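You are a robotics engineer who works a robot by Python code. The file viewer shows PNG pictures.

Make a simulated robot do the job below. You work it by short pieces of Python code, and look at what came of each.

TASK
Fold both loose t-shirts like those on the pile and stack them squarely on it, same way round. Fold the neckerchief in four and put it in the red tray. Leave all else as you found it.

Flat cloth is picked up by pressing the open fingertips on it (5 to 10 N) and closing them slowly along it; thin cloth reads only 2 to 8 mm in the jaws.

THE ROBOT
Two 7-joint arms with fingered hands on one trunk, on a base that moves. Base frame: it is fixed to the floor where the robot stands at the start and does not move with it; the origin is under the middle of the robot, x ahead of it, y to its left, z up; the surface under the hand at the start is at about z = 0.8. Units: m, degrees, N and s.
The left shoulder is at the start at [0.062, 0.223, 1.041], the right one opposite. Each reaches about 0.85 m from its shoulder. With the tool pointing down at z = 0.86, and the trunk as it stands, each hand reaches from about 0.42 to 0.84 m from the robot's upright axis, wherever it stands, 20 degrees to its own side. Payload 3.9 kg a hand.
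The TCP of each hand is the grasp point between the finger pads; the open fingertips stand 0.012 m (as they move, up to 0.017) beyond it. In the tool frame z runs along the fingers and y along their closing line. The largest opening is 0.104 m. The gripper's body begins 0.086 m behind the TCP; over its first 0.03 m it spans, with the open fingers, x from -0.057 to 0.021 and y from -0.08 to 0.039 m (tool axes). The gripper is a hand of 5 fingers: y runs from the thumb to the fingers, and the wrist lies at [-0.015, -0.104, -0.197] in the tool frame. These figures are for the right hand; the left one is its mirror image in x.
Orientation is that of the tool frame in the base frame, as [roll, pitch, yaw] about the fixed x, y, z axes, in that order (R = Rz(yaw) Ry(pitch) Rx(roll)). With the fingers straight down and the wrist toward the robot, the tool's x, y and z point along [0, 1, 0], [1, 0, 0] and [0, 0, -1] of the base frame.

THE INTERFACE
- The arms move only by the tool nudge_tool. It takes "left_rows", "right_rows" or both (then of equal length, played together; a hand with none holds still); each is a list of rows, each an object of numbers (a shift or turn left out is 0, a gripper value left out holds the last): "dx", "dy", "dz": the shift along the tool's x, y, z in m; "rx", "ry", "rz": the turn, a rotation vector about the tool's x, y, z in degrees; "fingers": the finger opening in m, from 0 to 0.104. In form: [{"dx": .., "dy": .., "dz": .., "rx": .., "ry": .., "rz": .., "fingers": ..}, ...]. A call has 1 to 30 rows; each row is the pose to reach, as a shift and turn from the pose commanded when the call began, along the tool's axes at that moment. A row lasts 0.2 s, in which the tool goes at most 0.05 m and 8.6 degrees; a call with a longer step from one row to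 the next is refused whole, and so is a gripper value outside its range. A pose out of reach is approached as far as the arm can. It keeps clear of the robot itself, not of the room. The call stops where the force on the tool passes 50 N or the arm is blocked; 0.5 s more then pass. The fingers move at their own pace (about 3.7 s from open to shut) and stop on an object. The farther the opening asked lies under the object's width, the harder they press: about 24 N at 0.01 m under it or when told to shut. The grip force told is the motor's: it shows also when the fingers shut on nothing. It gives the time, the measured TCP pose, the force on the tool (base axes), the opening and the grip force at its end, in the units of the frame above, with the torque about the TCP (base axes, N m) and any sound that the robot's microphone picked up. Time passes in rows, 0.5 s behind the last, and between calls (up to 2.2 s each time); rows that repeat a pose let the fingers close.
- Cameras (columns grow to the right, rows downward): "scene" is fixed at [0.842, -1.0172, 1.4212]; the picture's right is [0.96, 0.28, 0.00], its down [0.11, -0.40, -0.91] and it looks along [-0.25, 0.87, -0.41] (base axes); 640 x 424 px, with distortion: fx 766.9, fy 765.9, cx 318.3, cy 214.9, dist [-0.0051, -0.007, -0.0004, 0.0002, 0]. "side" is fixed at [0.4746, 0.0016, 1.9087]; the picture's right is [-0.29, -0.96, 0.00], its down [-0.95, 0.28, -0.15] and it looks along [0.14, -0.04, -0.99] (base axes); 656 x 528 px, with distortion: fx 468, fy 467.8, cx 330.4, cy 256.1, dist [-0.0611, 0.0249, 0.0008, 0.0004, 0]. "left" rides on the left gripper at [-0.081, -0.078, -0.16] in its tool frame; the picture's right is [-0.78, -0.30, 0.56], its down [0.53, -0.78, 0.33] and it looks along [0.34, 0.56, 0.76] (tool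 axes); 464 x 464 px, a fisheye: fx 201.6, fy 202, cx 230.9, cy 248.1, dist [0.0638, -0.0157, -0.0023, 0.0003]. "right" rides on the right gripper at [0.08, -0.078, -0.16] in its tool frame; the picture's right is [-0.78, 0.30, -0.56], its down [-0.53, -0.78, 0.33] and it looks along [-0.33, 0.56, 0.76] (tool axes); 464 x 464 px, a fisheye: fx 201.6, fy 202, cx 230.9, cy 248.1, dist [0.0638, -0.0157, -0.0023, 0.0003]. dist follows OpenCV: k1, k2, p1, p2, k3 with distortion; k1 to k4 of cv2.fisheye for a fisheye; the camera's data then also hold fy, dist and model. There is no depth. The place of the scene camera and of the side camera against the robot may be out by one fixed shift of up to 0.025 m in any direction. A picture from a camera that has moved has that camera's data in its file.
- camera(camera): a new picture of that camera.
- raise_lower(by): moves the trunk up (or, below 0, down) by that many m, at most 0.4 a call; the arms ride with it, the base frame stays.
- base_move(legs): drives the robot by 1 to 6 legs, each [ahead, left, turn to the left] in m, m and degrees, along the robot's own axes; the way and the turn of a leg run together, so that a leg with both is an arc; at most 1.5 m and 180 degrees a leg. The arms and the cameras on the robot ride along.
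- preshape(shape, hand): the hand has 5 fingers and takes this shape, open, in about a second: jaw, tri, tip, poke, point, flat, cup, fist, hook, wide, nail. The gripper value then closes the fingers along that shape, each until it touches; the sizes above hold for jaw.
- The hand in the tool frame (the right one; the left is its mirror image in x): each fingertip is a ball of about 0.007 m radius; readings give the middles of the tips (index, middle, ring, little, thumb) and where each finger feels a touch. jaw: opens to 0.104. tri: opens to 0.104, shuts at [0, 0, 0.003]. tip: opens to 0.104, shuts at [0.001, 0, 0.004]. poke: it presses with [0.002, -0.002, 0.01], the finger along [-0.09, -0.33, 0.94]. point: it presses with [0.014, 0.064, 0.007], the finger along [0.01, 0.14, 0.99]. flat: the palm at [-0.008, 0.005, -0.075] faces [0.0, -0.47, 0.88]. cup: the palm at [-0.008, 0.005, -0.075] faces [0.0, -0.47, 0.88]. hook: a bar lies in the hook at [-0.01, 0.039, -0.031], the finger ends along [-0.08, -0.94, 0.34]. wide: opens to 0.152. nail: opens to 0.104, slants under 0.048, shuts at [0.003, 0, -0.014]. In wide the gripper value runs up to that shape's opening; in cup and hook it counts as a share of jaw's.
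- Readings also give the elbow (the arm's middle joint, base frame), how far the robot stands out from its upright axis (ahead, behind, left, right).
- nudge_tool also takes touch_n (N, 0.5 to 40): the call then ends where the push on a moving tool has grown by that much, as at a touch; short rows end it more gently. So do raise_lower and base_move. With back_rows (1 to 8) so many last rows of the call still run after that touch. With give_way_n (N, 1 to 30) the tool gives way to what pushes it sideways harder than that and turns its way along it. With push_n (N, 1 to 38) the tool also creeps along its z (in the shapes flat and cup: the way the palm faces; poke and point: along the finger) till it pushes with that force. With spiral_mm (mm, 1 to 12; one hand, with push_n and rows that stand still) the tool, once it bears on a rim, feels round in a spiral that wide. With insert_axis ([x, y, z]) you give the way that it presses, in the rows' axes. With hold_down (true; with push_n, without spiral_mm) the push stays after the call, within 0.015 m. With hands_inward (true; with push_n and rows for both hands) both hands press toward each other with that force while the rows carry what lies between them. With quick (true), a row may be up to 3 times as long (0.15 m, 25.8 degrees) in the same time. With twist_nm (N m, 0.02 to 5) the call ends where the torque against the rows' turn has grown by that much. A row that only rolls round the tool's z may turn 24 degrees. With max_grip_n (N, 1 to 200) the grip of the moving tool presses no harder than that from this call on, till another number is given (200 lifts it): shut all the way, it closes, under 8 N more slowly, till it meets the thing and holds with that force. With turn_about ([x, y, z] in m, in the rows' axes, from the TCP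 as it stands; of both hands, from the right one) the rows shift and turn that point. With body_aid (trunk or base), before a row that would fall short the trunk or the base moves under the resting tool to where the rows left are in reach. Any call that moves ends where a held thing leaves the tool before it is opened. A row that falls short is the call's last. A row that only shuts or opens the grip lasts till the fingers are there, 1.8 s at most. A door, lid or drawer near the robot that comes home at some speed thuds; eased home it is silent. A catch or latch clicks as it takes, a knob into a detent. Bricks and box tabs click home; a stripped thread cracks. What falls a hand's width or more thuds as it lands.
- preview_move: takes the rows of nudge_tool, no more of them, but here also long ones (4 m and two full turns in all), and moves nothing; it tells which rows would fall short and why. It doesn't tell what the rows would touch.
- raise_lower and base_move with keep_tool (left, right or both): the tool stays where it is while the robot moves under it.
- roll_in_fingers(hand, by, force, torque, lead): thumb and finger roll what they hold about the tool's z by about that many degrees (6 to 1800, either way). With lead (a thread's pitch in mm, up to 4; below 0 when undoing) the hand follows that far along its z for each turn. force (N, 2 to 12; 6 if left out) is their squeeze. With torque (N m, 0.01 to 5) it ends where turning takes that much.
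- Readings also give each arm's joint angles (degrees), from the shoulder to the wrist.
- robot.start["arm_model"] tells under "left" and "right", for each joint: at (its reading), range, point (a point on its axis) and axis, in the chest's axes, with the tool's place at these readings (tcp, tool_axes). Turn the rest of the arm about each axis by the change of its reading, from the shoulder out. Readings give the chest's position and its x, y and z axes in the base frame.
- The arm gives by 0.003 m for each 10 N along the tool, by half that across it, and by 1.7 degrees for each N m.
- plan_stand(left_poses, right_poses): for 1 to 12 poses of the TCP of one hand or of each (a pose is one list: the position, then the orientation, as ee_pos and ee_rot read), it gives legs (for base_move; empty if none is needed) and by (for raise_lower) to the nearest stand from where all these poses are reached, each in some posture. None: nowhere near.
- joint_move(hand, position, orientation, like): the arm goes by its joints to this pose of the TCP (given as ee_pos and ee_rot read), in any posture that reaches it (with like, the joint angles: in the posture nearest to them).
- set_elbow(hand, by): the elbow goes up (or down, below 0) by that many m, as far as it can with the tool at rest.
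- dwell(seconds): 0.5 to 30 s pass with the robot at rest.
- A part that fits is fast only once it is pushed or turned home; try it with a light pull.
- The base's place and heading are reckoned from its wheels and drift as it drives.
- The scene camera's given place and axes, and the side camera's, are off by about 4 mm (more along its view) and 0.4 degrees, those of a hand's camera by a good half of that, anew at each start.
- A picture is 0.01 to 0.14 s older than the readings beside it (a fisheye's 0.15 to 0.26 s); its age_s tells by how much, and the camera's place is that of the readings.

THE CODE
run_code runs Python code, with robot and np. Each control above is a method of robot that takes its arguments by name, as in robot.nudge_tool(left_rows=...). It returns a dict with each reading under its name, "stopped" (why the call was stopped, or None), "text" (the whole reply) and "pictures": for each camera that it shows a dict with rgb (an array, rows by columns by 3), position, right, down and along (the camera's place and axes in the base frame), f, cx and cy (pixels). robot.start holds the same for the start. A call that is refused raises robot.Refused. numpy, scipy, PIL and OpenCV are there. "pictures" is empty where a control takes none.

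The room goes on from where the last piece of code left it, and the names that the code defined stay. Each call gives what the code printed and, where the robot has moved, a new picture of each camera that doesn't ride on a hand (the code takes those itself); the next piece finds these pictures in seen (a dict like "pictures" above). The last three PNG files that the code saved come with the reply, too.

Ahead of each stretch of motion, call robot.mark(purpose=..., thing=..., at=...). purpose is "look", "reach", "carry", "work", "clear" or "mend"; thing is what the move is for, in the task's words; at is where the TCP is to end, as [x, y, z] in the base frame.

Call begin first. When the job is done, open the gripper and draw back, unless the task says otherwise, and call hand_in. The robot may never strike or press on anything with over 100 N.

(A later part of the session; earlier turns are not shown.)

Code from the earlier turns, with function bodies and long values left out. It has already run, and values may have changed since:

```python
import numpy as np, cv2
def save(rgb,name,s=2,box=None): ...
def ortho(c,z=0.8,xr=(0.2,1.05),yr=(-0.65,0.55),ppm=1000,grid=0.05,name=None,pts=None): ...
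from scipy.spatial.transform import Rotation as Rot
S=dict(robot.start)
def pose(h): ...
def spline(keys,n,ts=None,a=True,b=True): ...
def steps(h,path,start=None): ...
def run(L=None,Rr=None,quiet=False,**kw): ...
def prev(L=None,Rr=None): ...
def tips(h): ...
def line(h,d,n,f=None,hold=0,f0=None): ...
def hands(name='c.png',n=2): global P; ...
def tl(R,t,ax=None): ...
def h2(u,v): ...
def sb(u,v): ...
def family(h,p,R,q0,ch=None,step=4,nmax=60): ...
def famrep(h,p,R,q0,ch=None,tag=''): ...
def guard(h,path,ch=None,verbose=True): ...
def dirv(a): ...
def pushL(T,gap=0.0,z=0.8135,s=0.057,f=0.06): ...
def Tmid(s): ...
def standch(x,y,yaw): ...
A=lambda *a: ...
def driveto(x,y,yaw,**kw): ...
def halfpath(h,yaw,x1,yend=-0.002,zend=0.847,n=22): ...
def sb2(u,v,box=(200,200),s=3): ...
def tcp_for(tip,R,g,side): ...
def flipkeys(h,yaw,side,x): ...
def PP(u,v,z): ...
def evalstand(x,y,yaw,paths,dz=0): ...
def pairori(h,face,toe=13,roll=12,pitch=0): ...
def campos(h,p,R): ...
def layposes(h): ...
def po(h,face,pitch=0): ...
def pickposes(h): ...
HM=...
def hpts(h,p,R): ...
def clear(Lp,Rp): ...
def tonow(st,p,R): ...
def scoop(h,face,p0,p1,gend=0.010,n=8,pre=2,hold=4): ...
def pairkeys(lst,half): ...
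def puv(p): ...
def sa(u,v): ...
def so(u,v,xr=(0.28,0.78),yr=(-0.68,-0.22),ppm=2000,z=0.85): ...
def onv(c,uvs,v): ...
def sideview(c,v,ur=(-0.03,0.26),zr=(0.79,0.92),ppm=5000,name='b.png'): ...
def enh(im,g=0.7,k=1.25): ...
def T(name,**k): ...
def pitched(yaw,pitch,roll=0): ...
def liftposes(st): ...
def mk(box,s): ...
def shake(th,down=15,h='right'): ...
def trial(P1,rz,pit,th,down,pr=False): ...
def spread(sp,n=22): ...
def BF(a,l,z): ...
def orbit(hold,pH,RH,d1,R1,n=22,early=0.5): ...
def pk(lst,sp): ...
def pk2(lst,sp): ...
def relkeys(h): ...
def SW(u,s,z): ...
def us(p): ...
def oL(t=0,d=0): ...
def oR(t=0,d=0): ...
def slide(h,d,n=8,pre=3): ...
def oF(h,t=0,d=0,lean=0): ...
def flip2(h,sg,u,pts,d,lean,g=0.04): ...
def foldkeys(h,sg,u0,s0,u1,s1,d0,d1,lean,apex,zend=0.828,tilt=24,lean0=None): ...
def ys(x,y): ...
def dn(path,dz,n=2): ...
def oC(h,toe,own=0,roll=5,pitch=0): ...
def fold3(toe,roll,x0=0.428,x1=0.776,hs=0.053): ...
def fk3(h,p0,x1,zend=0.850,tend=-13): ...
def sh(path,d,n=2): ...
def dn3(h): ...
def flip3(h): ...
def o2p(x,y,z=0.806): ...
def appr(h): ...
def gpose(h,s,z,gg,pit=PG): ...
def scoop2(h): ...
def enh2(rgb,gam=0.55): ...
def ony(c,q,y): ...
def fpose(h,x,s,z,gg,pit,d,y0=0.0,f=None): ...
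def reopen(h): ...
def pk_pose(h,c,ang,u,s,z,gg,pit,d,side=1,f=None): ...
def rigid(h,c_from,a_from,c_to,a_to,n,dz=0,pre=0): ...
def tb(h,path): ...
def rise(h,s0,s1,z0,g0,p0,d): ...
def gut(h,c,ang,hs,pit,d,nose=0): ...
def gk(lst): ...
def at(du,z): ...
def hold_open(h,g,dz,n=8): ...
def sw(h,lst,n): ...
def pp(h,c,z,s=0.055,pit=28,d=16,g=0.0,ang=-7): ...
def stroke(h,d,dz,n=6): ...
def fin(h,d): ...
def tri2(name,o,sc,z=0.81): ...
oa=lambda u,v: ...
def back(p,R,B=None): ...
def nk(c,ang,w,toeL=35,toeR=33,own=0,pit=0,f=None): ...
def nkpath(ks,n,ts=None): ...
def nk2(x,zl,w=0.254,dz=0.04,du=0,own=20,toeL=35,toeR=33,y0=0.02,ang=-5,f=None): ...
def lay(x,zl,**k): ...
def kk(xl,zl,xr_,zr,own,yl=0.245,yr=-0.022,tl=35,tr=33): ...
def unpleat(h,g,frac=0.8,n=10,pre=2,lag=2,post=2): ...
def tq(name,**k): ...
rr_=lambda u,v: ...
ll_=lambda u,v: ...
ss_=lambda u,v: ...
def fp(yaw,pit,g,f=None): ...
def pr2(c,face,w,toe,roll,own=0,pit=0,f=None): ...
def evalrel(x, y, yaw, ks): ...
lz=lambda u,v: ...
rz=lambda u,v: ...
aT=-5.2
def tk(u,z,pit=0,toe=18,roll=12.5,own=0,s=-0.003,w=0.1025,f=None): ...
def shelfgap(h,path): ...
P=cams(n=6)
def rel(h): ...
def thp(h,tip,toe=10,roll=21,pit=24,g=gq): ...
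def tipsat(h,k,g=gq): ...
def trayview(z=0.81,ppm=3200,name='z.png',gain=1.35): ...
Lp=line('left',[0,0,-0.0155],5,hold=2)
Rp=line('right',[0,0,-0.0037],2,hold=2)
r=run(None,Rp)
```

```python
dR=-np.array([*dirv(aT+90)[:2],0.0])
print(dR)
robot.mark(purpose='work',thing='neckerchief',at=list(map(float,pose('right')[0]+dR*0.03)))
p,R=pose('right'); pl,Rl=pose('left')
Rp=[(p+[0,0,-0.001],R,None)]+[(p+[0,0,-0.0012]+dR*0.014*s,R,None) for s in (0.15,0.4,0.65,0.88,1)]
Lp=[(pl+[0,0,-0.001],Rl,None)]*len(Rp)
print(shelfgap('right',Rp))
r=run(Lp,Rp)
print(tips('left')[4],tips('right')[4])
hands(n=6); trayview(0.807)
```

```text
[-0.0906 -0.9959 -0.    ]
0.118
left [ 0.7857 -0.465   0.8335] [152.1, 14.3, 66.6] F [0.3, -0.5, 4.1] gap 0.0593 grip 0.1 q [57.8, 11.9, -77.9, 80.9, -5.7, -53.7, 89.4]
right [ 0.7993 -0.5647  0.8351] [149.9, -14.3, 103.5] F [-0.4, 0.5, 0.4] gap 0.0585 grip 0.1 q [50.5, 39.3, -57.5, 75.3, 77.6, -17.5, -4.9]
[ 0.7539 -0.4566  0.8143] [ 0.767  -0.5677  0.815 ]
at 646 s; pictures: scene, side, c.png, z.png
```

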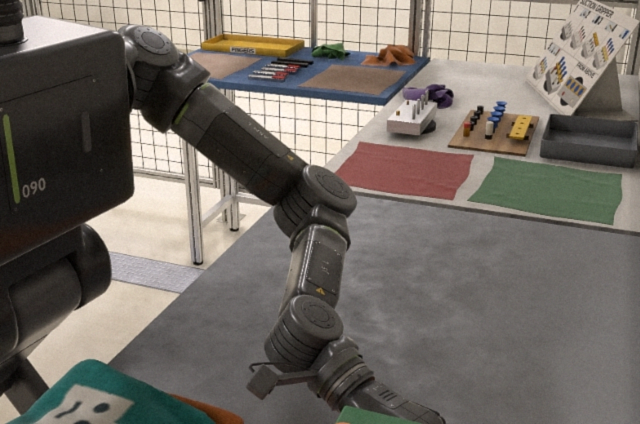

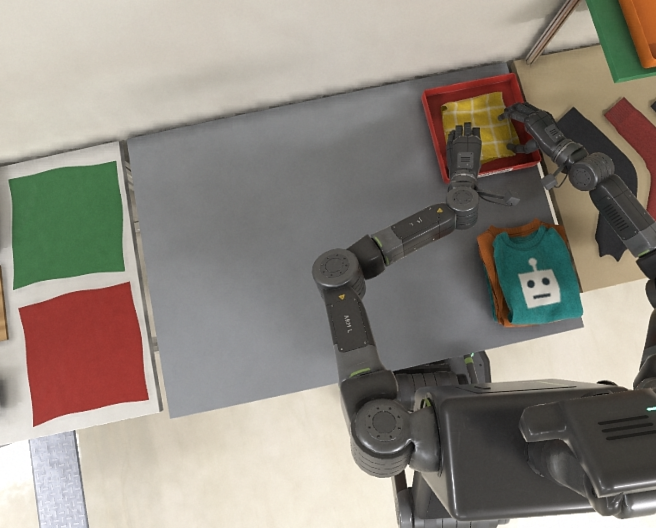

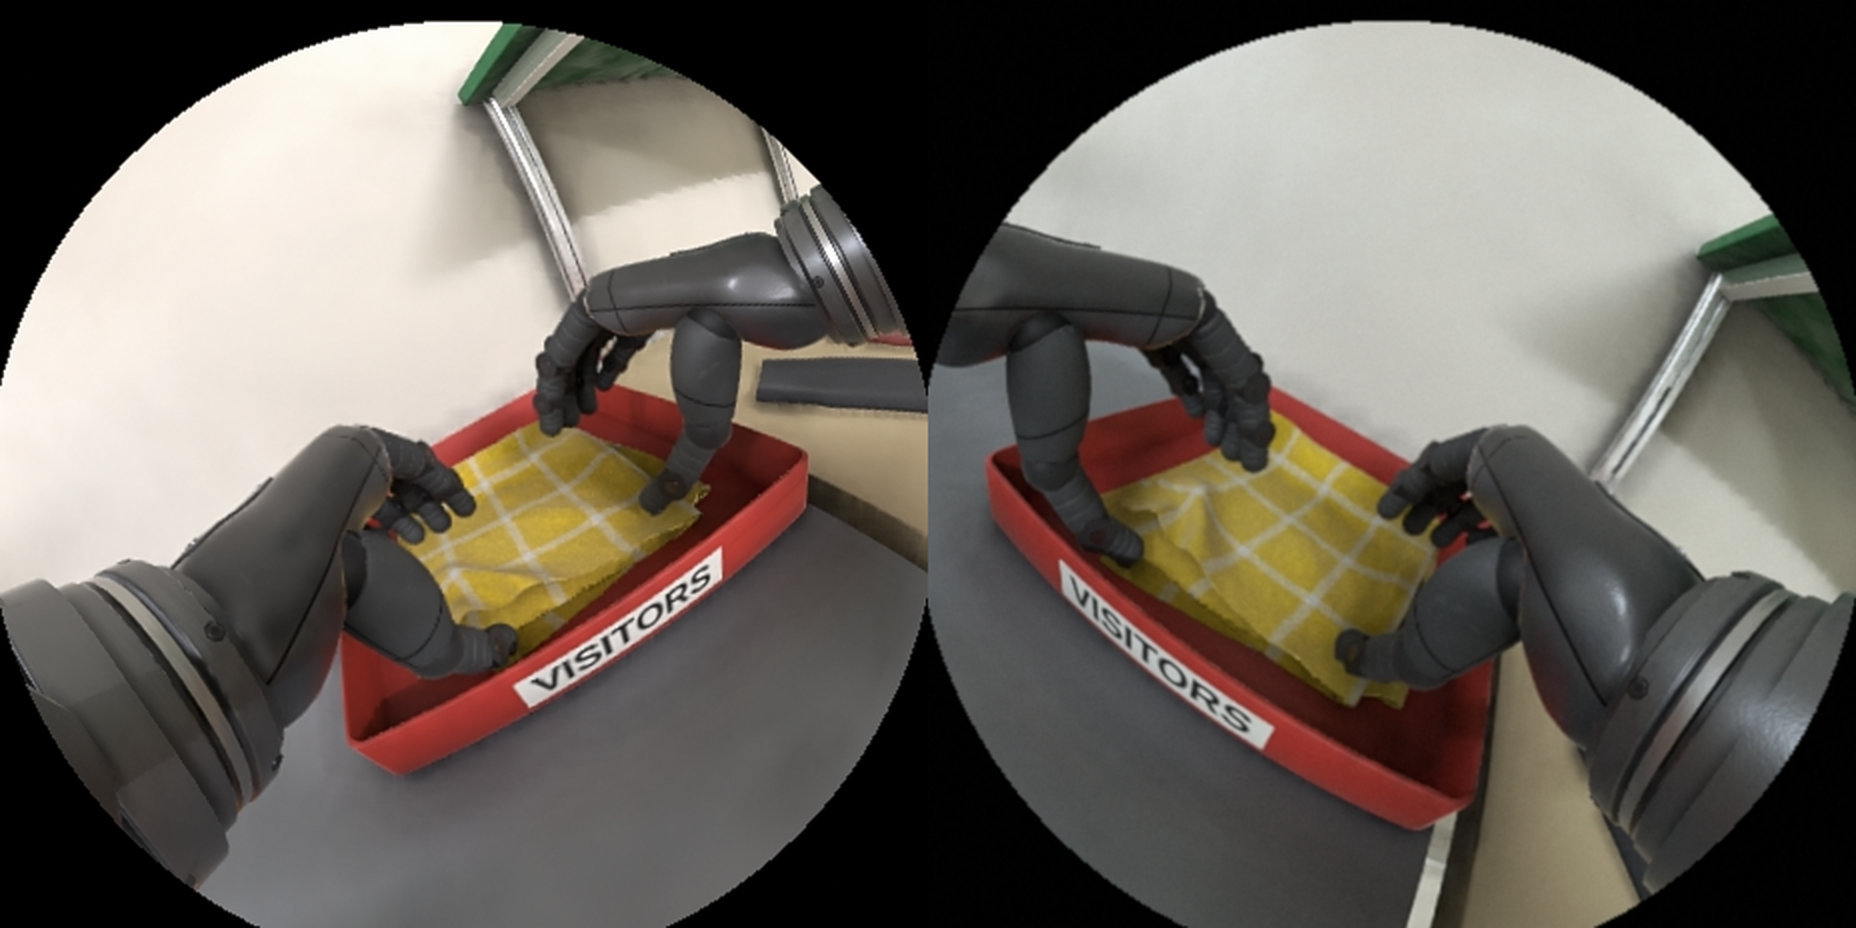

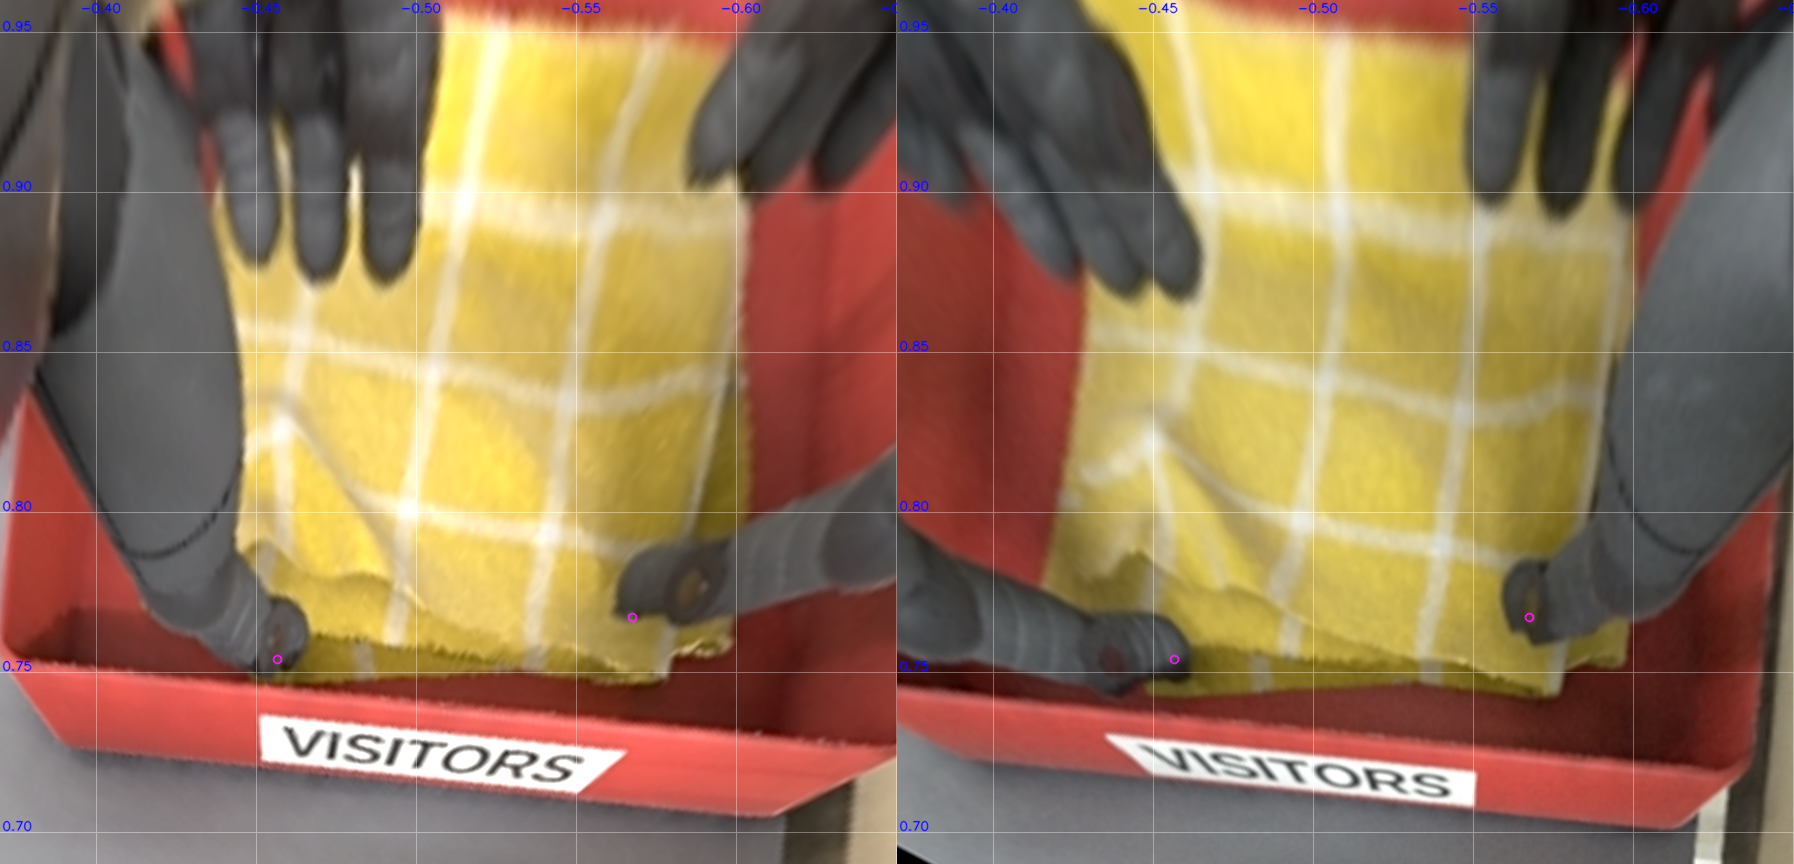

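```python
p,R=pose('right')
d=np.array([0.0,-1,0])
Rp=[(p+d*0.019*s,R,None) for s in (0.1,0.3,0.5,0.7,0.9,1)]
r=run(None,Rp)
print(tips('left')[4],tips('right')[4])
hands(n=6); trayview(0.807)
```

```text
left [ 0.7859 -0.465   0.8339] [152.1, 14.3, 66.6] F [0.6, -0.8, 4.5] gap 0.0606 grip 0.1 q [57.8, 11.9, -77.9, 80.9, -5.6, -53.7, 89.4]
right [ 0.7995 -0.5839  0.8352] [149.9, -14.3, 103.5] F [0.0, 0.7, 0.7] gap 0.0593 grip 0.0 q [50.5, 39.8, -56.0, 72.9, 87.0, -18.6, -14.9]
[ 0.7541 -0.4566  0.8147] [ 0.7671 -0.5858  0.8141]
at 647 s; pictures: scene, side, c.png, z.png
```

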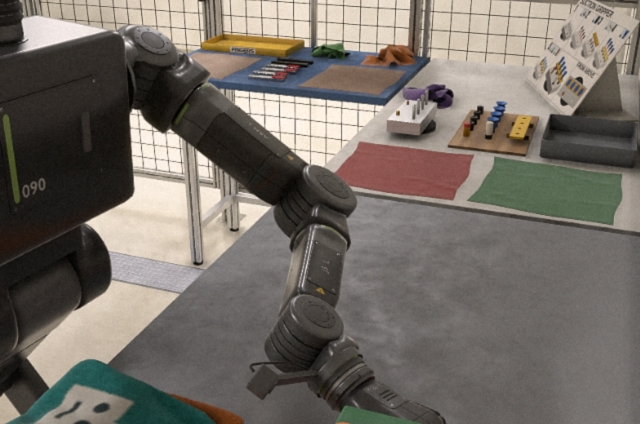

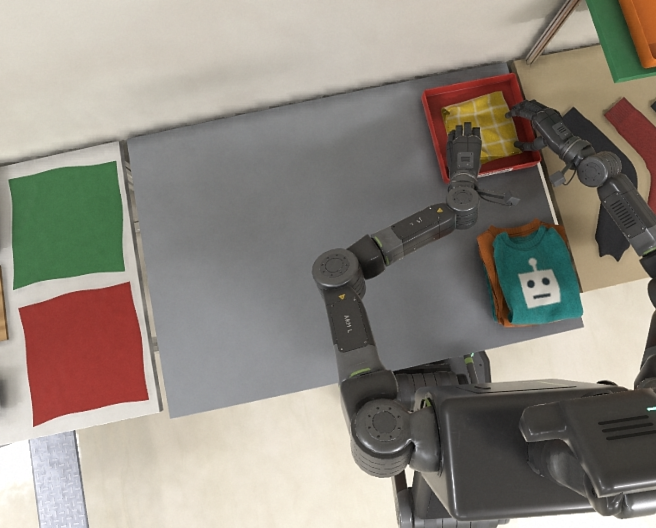

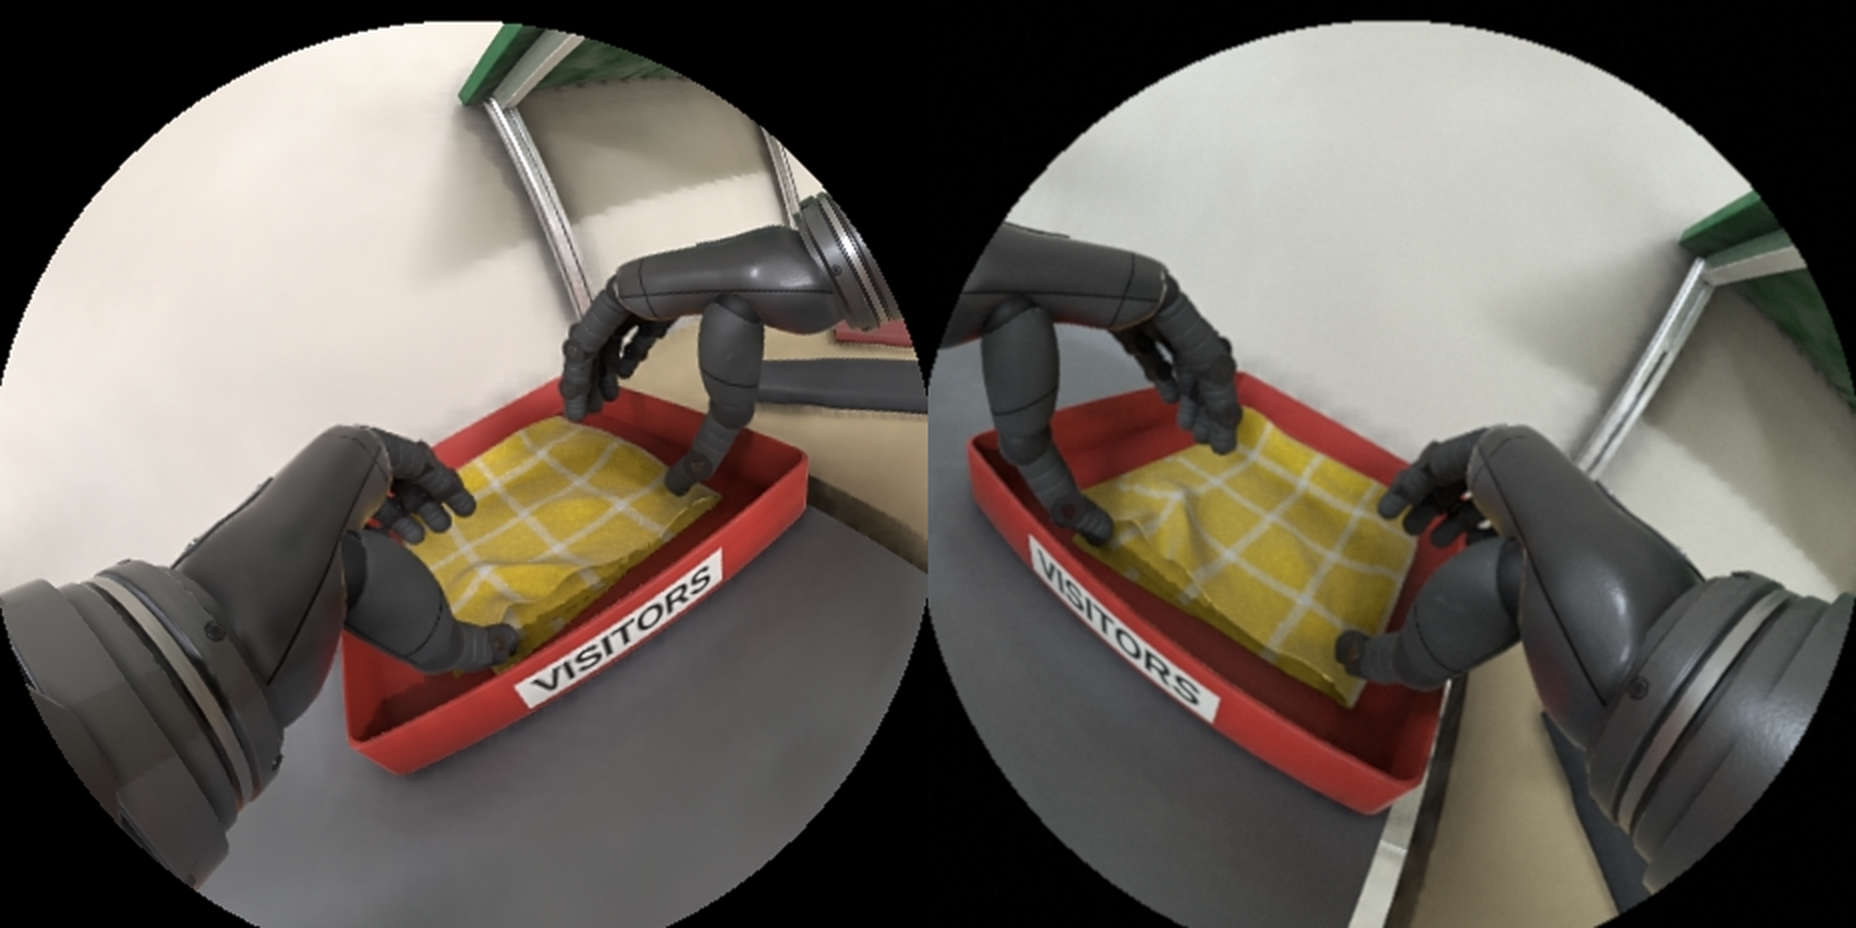

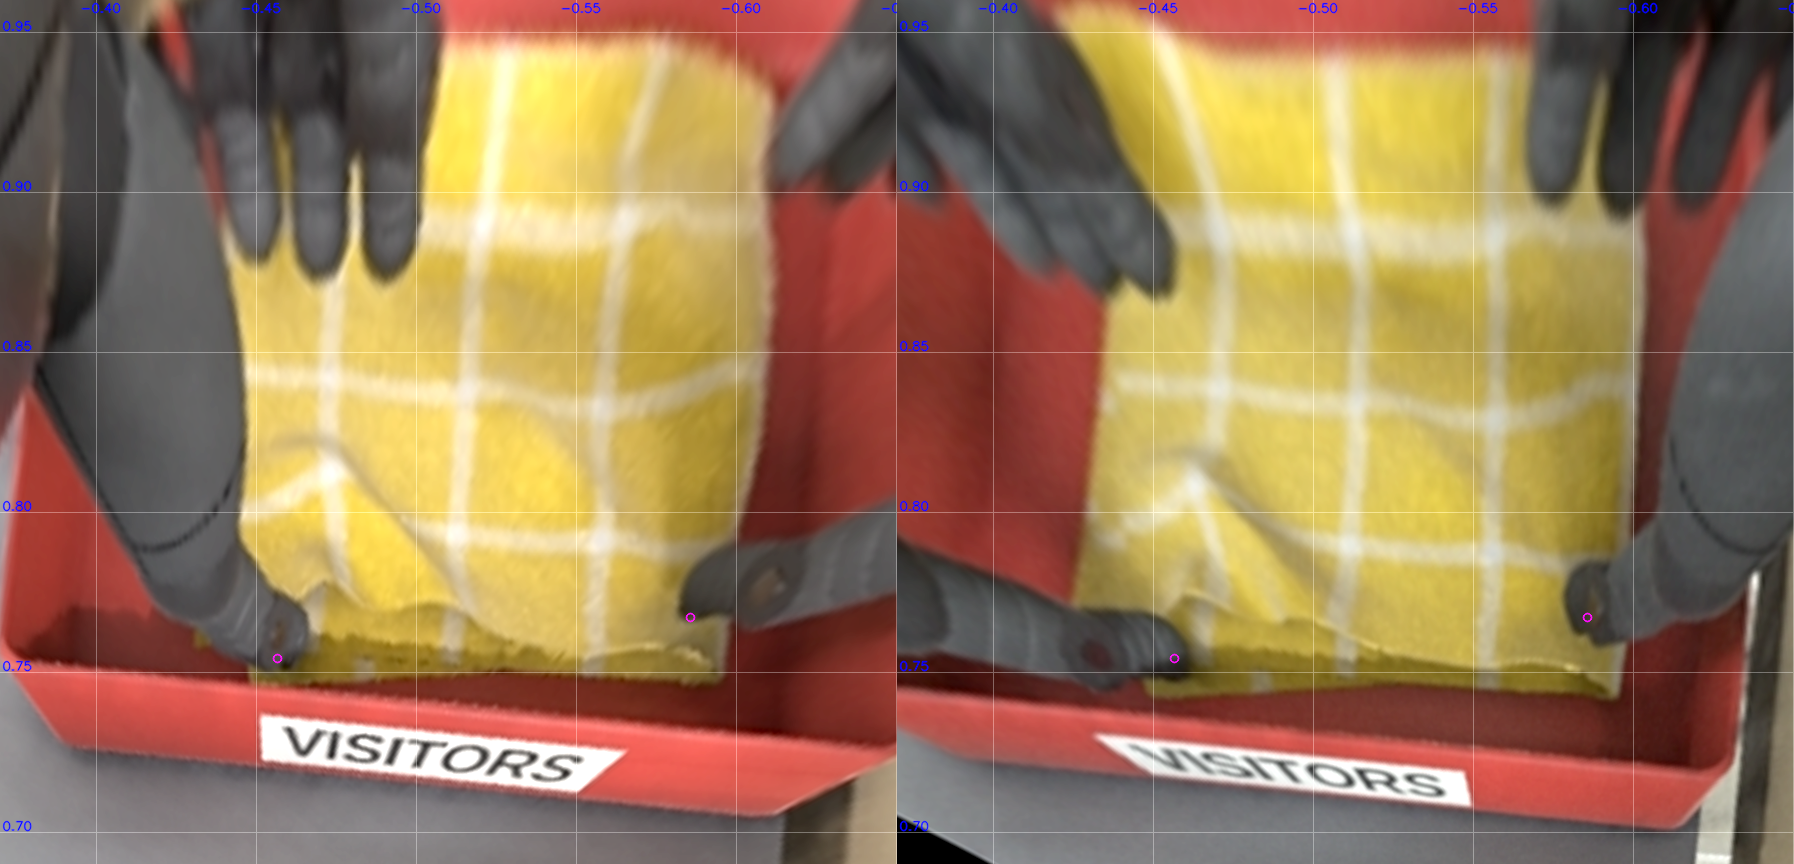

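```python
robot.mark(purpose='clear',thing='neckerchief',at=list(map(float,pose('right')[0]+[0,0,0.035])))
p,R=pose('right'); pl,Rl=pose('left')
zs=(0.003,0.009,0.019,0.029,0.035)
Rp=[(p+[0,0,z],R,None) for z in zs]; Lp=[(pl+[0,0,z],Rl,None) for z in zs]
print(shelfgap('right',Rp),clear(Lp,Rp).min())
r=run(Lp,Rp)
print(tips('left')[4],tips('right')[4])
hands(n=6); trayview(0.807)
```

```text
0.082 0.062
left [ 0.7863 -0.4645  0.8672] [151.9, 14.2, 66.6] F [0.0, -0.5, -0.2] gap 0.0598 grip 0.0 q [60.0, 12.7, -76.1, 84.8, -1.9, -57.2, 86.1]
right [ 0.7997 -0.5833  0.8699] [149.8, -14.3, 103.5] F [-0.6, 0.3, 0.1] gap 0.0603 grip 0.1 q [53.1, 42.1, -56.3, 77.2, 80.0, -21.1, -4.9]
[ 0.7546 -0.4561  0.8479] [ 0.7673 -0.5852  0.8487]
at 649 s; pictures: scene, side, c.png, z.png
```

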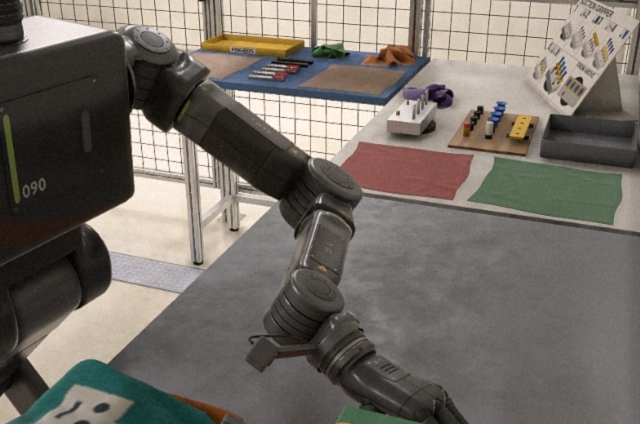

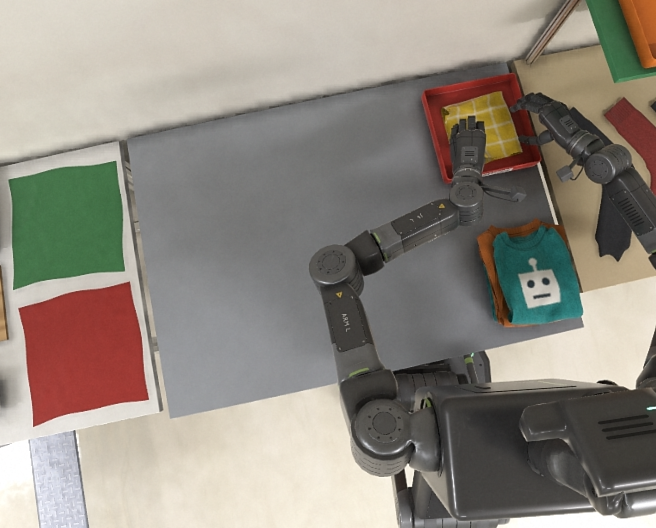

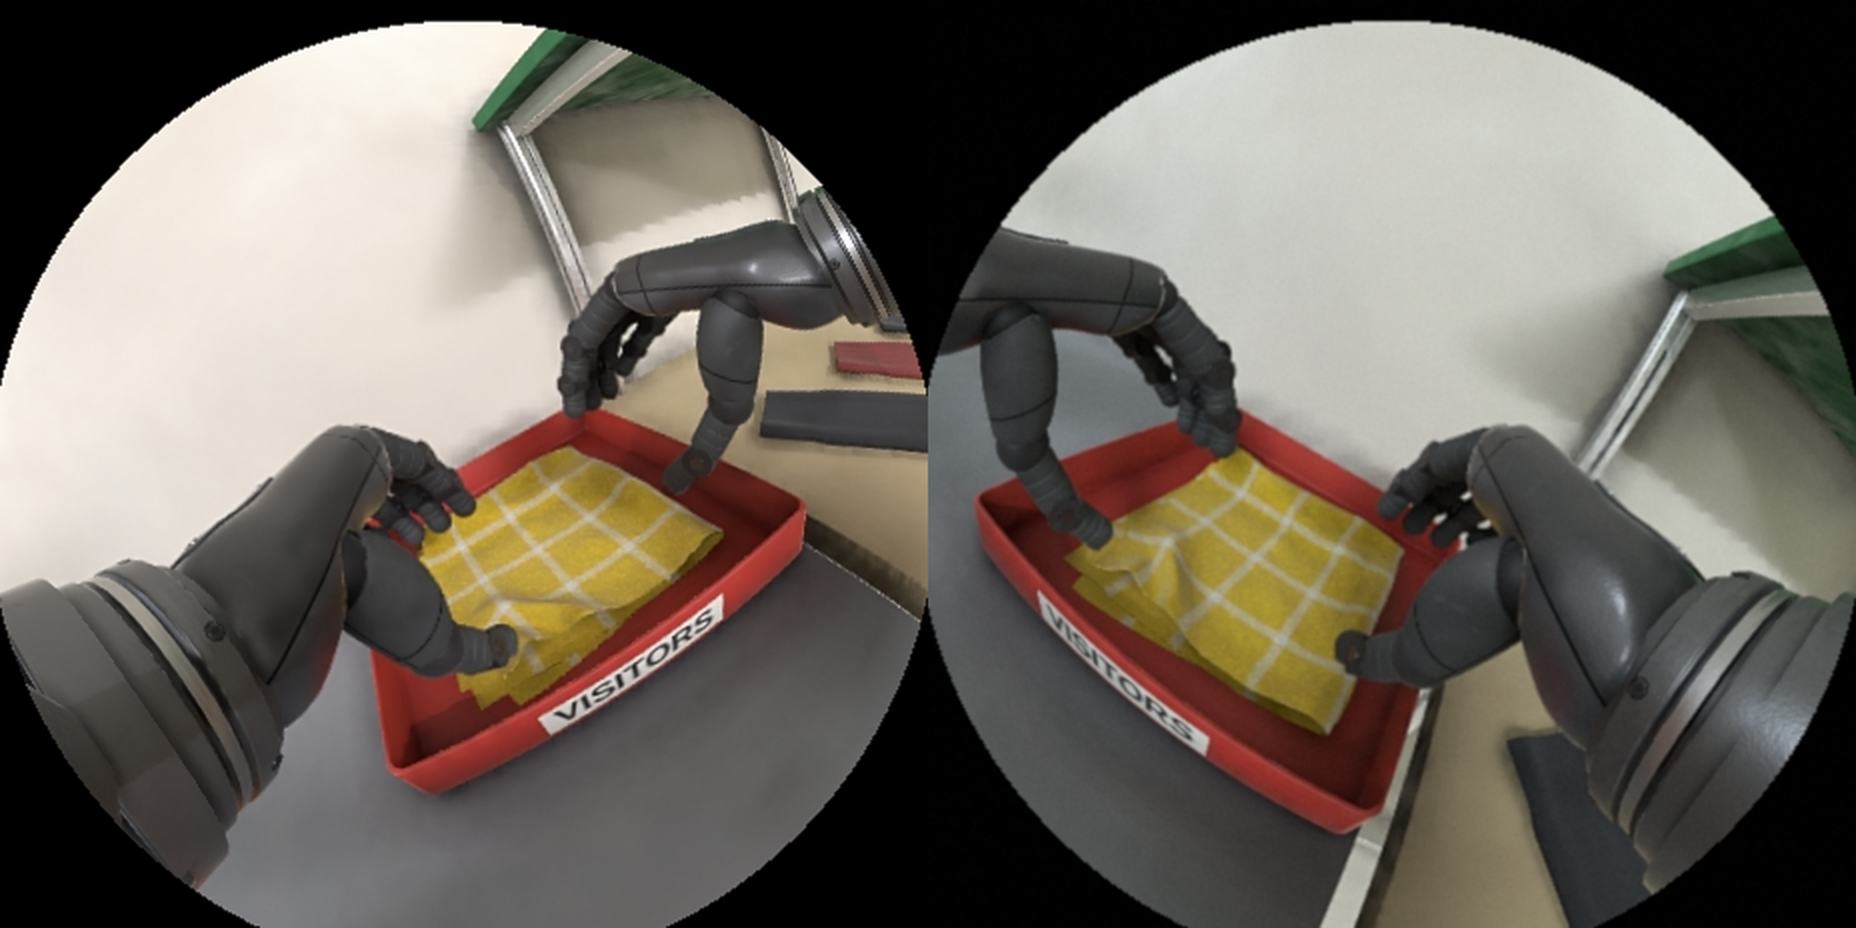

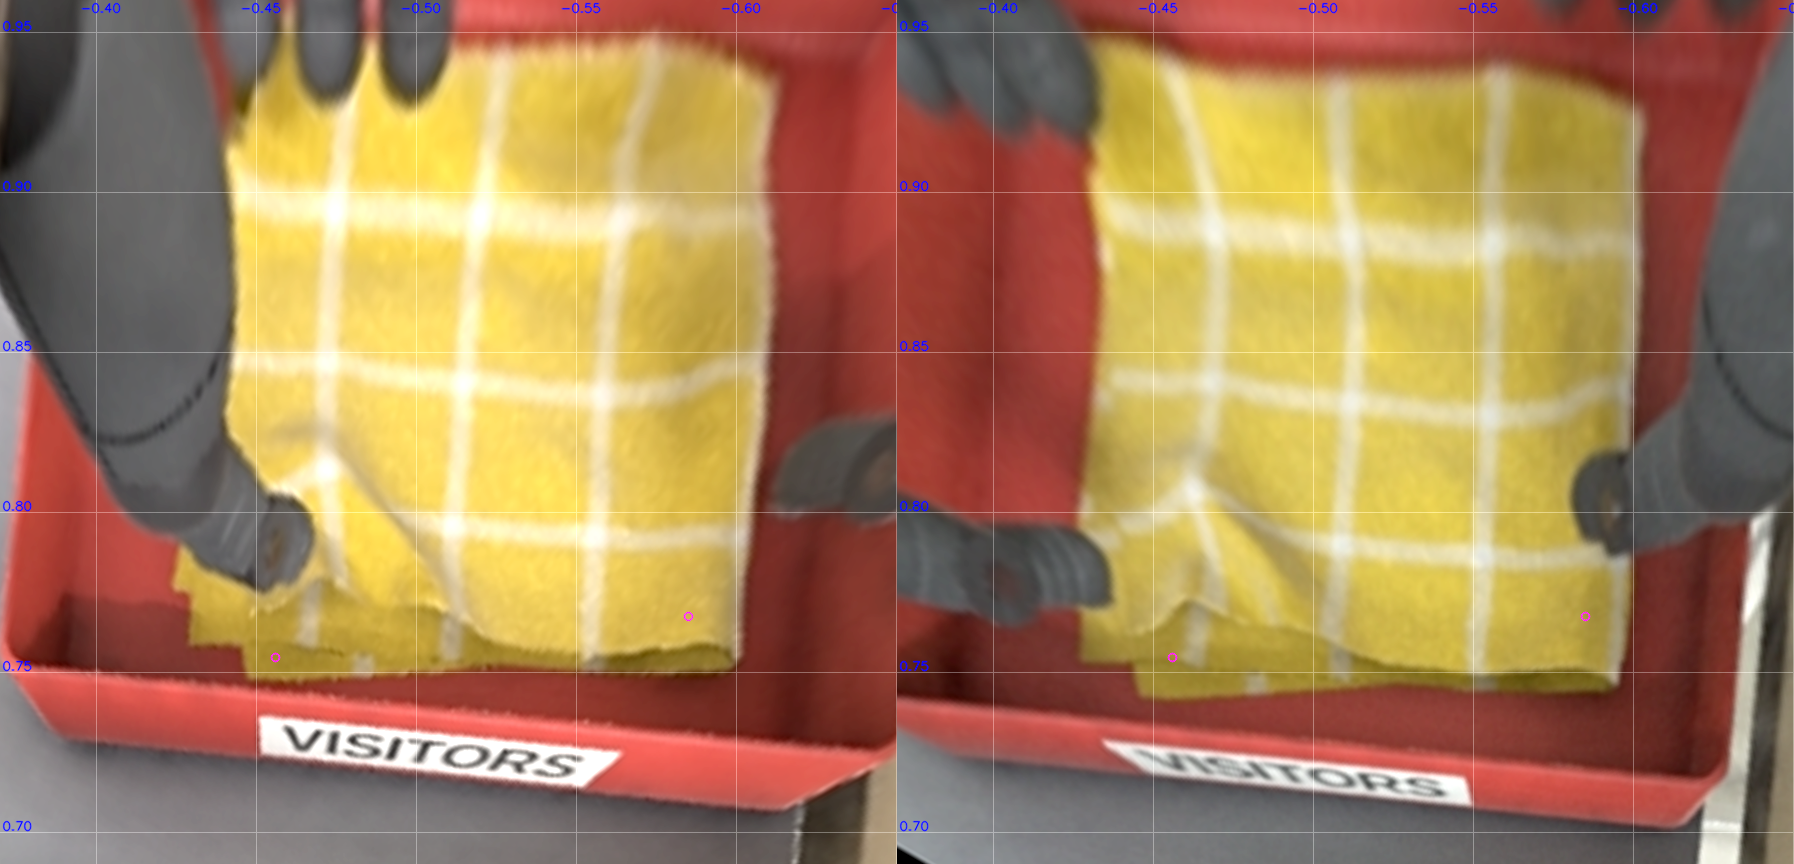

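```python
p,R=pose('right'); pl,Rl=pose('left')
Rk=[(p,R,None),(p+[-0.035,-0.005,0.05],R,0.07),(np.array([0.66,-0.66,1.00]),Rot.from_euler('z',-10,degrees=True)*R,0.08)]
Lk=[(pl,Rl,None),(pl+[-0.01,0.02,0.05],Rl,0.07),(np.array([0.73,-0.26,1.00]),Rot.from_euler('z',15,degrees=True)*Rl,0.08)]
n=12
Rp=spline(Rk,n); Lp=spline(Lk,n)
print(steps('right',Rp),steps('left',Lp),shelfgap('right',Rp),clear(Lp,Rp).min())
print(guard('right',Rp),guard('left',Lp))
prev(Lp,Rp)
for q in Rp: print(np.round(q[0],3))
```

```text
[np.float64(0.022643426671521364), np.float64(1.432106871974112)] [np.float64(0.03016123293407627), np.float64(1.9283779500275031)] 0.012 0.064
right margins [112  66  91  32  85  85 139] elbow z>=1.00 wrist z>=0.99 err 0.000 end q [ 46  74 -44 112  63 -27  33]
left margins [105  36  71  14 154  25  85] elbow z>=0.99 wrist z>=0.99 err 0.000 end q [ 63  41 -65 130  10 -90  87]
True True
every row is in reach
left fingertips at the last pose, as now bent (base frame): [[0.764, -0.267, 1.015], [0.766, -0.251, 1.01], [0.768, -0.234, 1.01], [0.766, -0.216, 1.017], [0.697, -0.26, 0.98]]
right fingertips at the last pose, as now bent (base frame): [[0.694, -0.656, 1.017], [0.695, -0.672, 1.012], [0.694, -0.689, 1.012], [0.691, -0.706, 1.02], [0.628, -0.656, 0.979]]
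[ 0.796 -0.583  0.876]
[ 0.788 -0.584  0.888]
[ 0.777 -0.586  0.905]
[ 0.764 -0.588  0.921]
[ 0.75  -0.593  0.935]
[ 0.736 -0.599  0.948]
[ 0.722 -0.608  0.961]
[ 0.707 -0.619  0.973]
[ 0.691 -0.631  0.983]
[ 0.676 -0.645  0.992]
[ 0.665 -0.655  0.998]
[ 0.66 -0.66  1.  ]
at 649 s; pictures: scene, side
```

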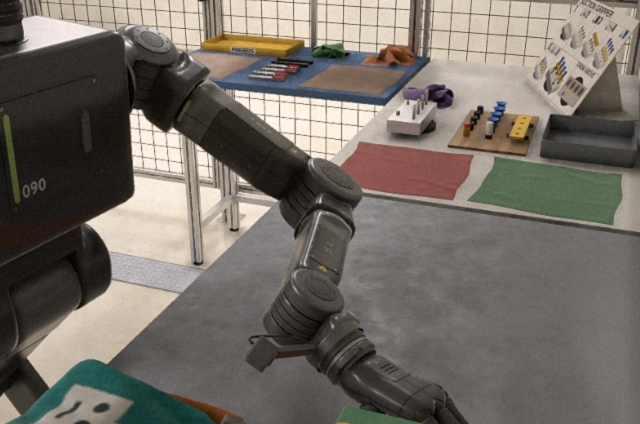

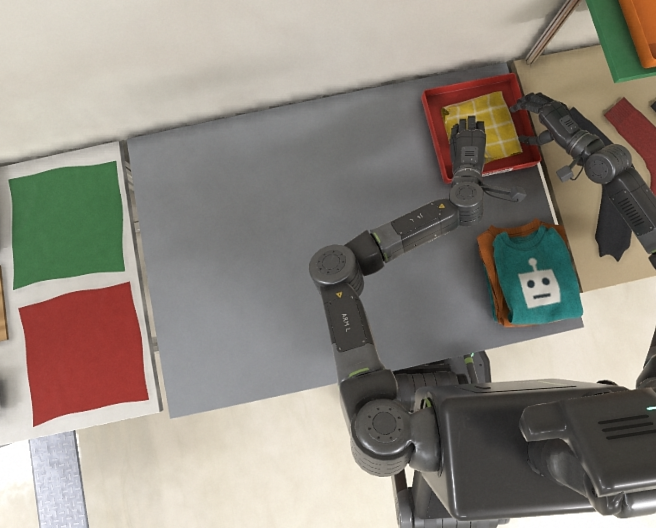

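```python
def boxgap(h,path,lo,hi):
    m=9
    for p,R,_ in path:
        x=hpts(h,p,R); d=np.linalg.norm(np.maximum(0,np.maximum(np.array(lo)-x,x-np.array(hi))),axis=1)-HM[:,3]; m=min(m,d.min())
    return round(m,3)
p,R=pose('right'); pl,Rl=pose('left')
Rk=[(p,R,None),(p+[-0.035,0.0,0.028],R,0.07),(np.array([0.70,-0.59,0.935]),R,0.08),(np.array([0.62,-0.66,1.00]),Rot.from_euler('z',-15,degrees=True)*R,0.08)]
Lk=[(pl,Rl,None),(pl+[-0.01,0.02,0.05],Rl,0.07),(np.array([0.74,-0.26,1.00]),Rot.from_euler('z',15,degrees=True)*Rl,0.08)]
n=12
Rp=spline(Rk,n); Lp=spline(Lk,n)
print(steps('right',Rp),steps('left',Lp),shelfgap('right',Rp),clear(Lp,Rp).min())
for h,pp in(('right',Rp),('left',Lp)):
    print(h,'pile',boxgap(h,pp,[0.33,-0.61,0.8],[0.60,-0.38,0.92]),'rim',boxgap(h,pp,[0.69,-0.65,0.8],[0.73,-0.37,0.84]))
print(guard('right',Rp),guard('left',Lp))
_=prev(Lp,Rp)
```

```text
[np.float64(0.025509770855937097), np.float64(2.9912647850360887)] [np.float64(0.029952004999680683), np.float64(1.9322994563882296)] 0.046 0.064
right pile 0.038 rim 0.034
left pile 0.039 rim 0.033
right margins [ 99  65  91  23  85  87 118] elbow z>=1.00 wrist z>=0.99 err 0.000 end q [ 33  82 -35 121  46 -27  54]
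left margins [105  36  71  16 153  27  86] elbow z>=0.99 wrist z>=0.99 err 0.000 end q [ 63  41 -65 128  11 -88  86]
True True
every row is in reach
left fingertips at the last pose, as now bent (base frame): [[0.774, -0.267, 1.015], [0.776, -0.251, 1.01], [0.778, -0.234, 1.01], [0.776, -0.216, 1.017], [0.707, -0.26, 0.98]]
right fingertips at the last pose, as now bent (base frame): [[0.654, -0.659, 1.016], [0.654, -0.675, 1.012], [0.651, -0.692, 1.011], [0.647, -0.709, 1.02], [0.589, -0.654, 0.979]]
at 649 s; pictures: scene, side
```

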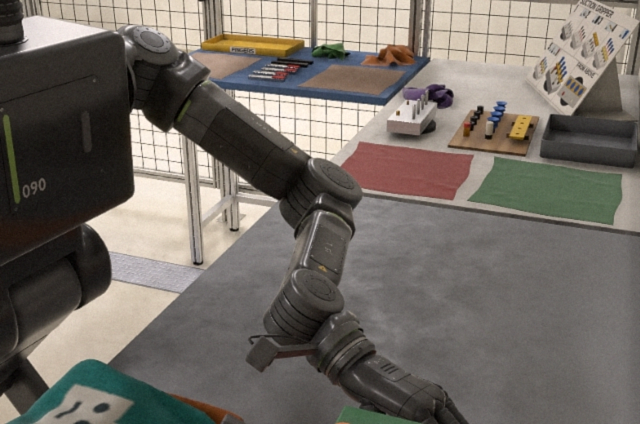

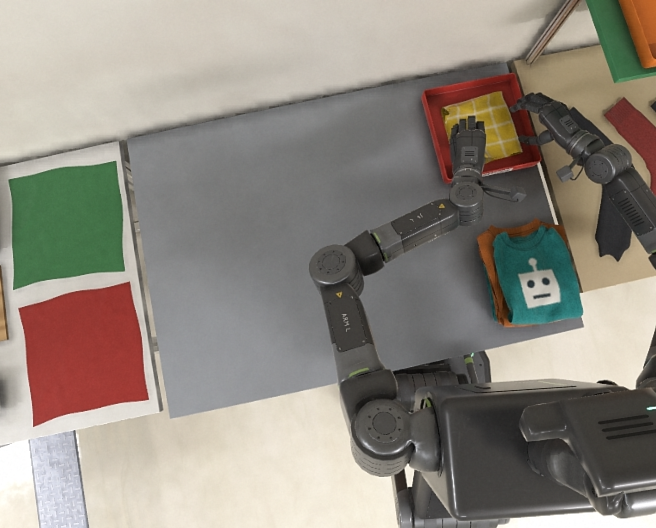

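```python
robot.mark(purpose='clear',thing='neckerchief',at=[0.62,-0.66,1.00])
r=run(Lp,Rp)
hands(n=6)
ortho(P['side'],z=0.81,xr=(0.25,1.0),yr=(-0.75,-0.25),ppm=1400,grid=0.05,name='a.png')
save(P['side']['rgb'],'b.png',4,(400,50,640,350))
```

```text
left [ 0.7401 -0.2594  0.9997] [151.9, 14.3, 81.5] F [0.0, -0.6, 0.0] gap 0.078 grip 0.0 q [63.7, 41.5, -66.0, 128.5, 10.7, -87.7, 87.2]
right [ 0.6196 -0.6595  1.001 ] [149.8, -14.3, 88.4] F [-0.5, 0.4, -0.2] gap 0.0806 grip 0.0 q [32.3, 82.5, -34.5, 121.7, 46.0, -26.7, 54.6]
at 652 s; pictures: scene, side, c.png, a.png, b.png
```

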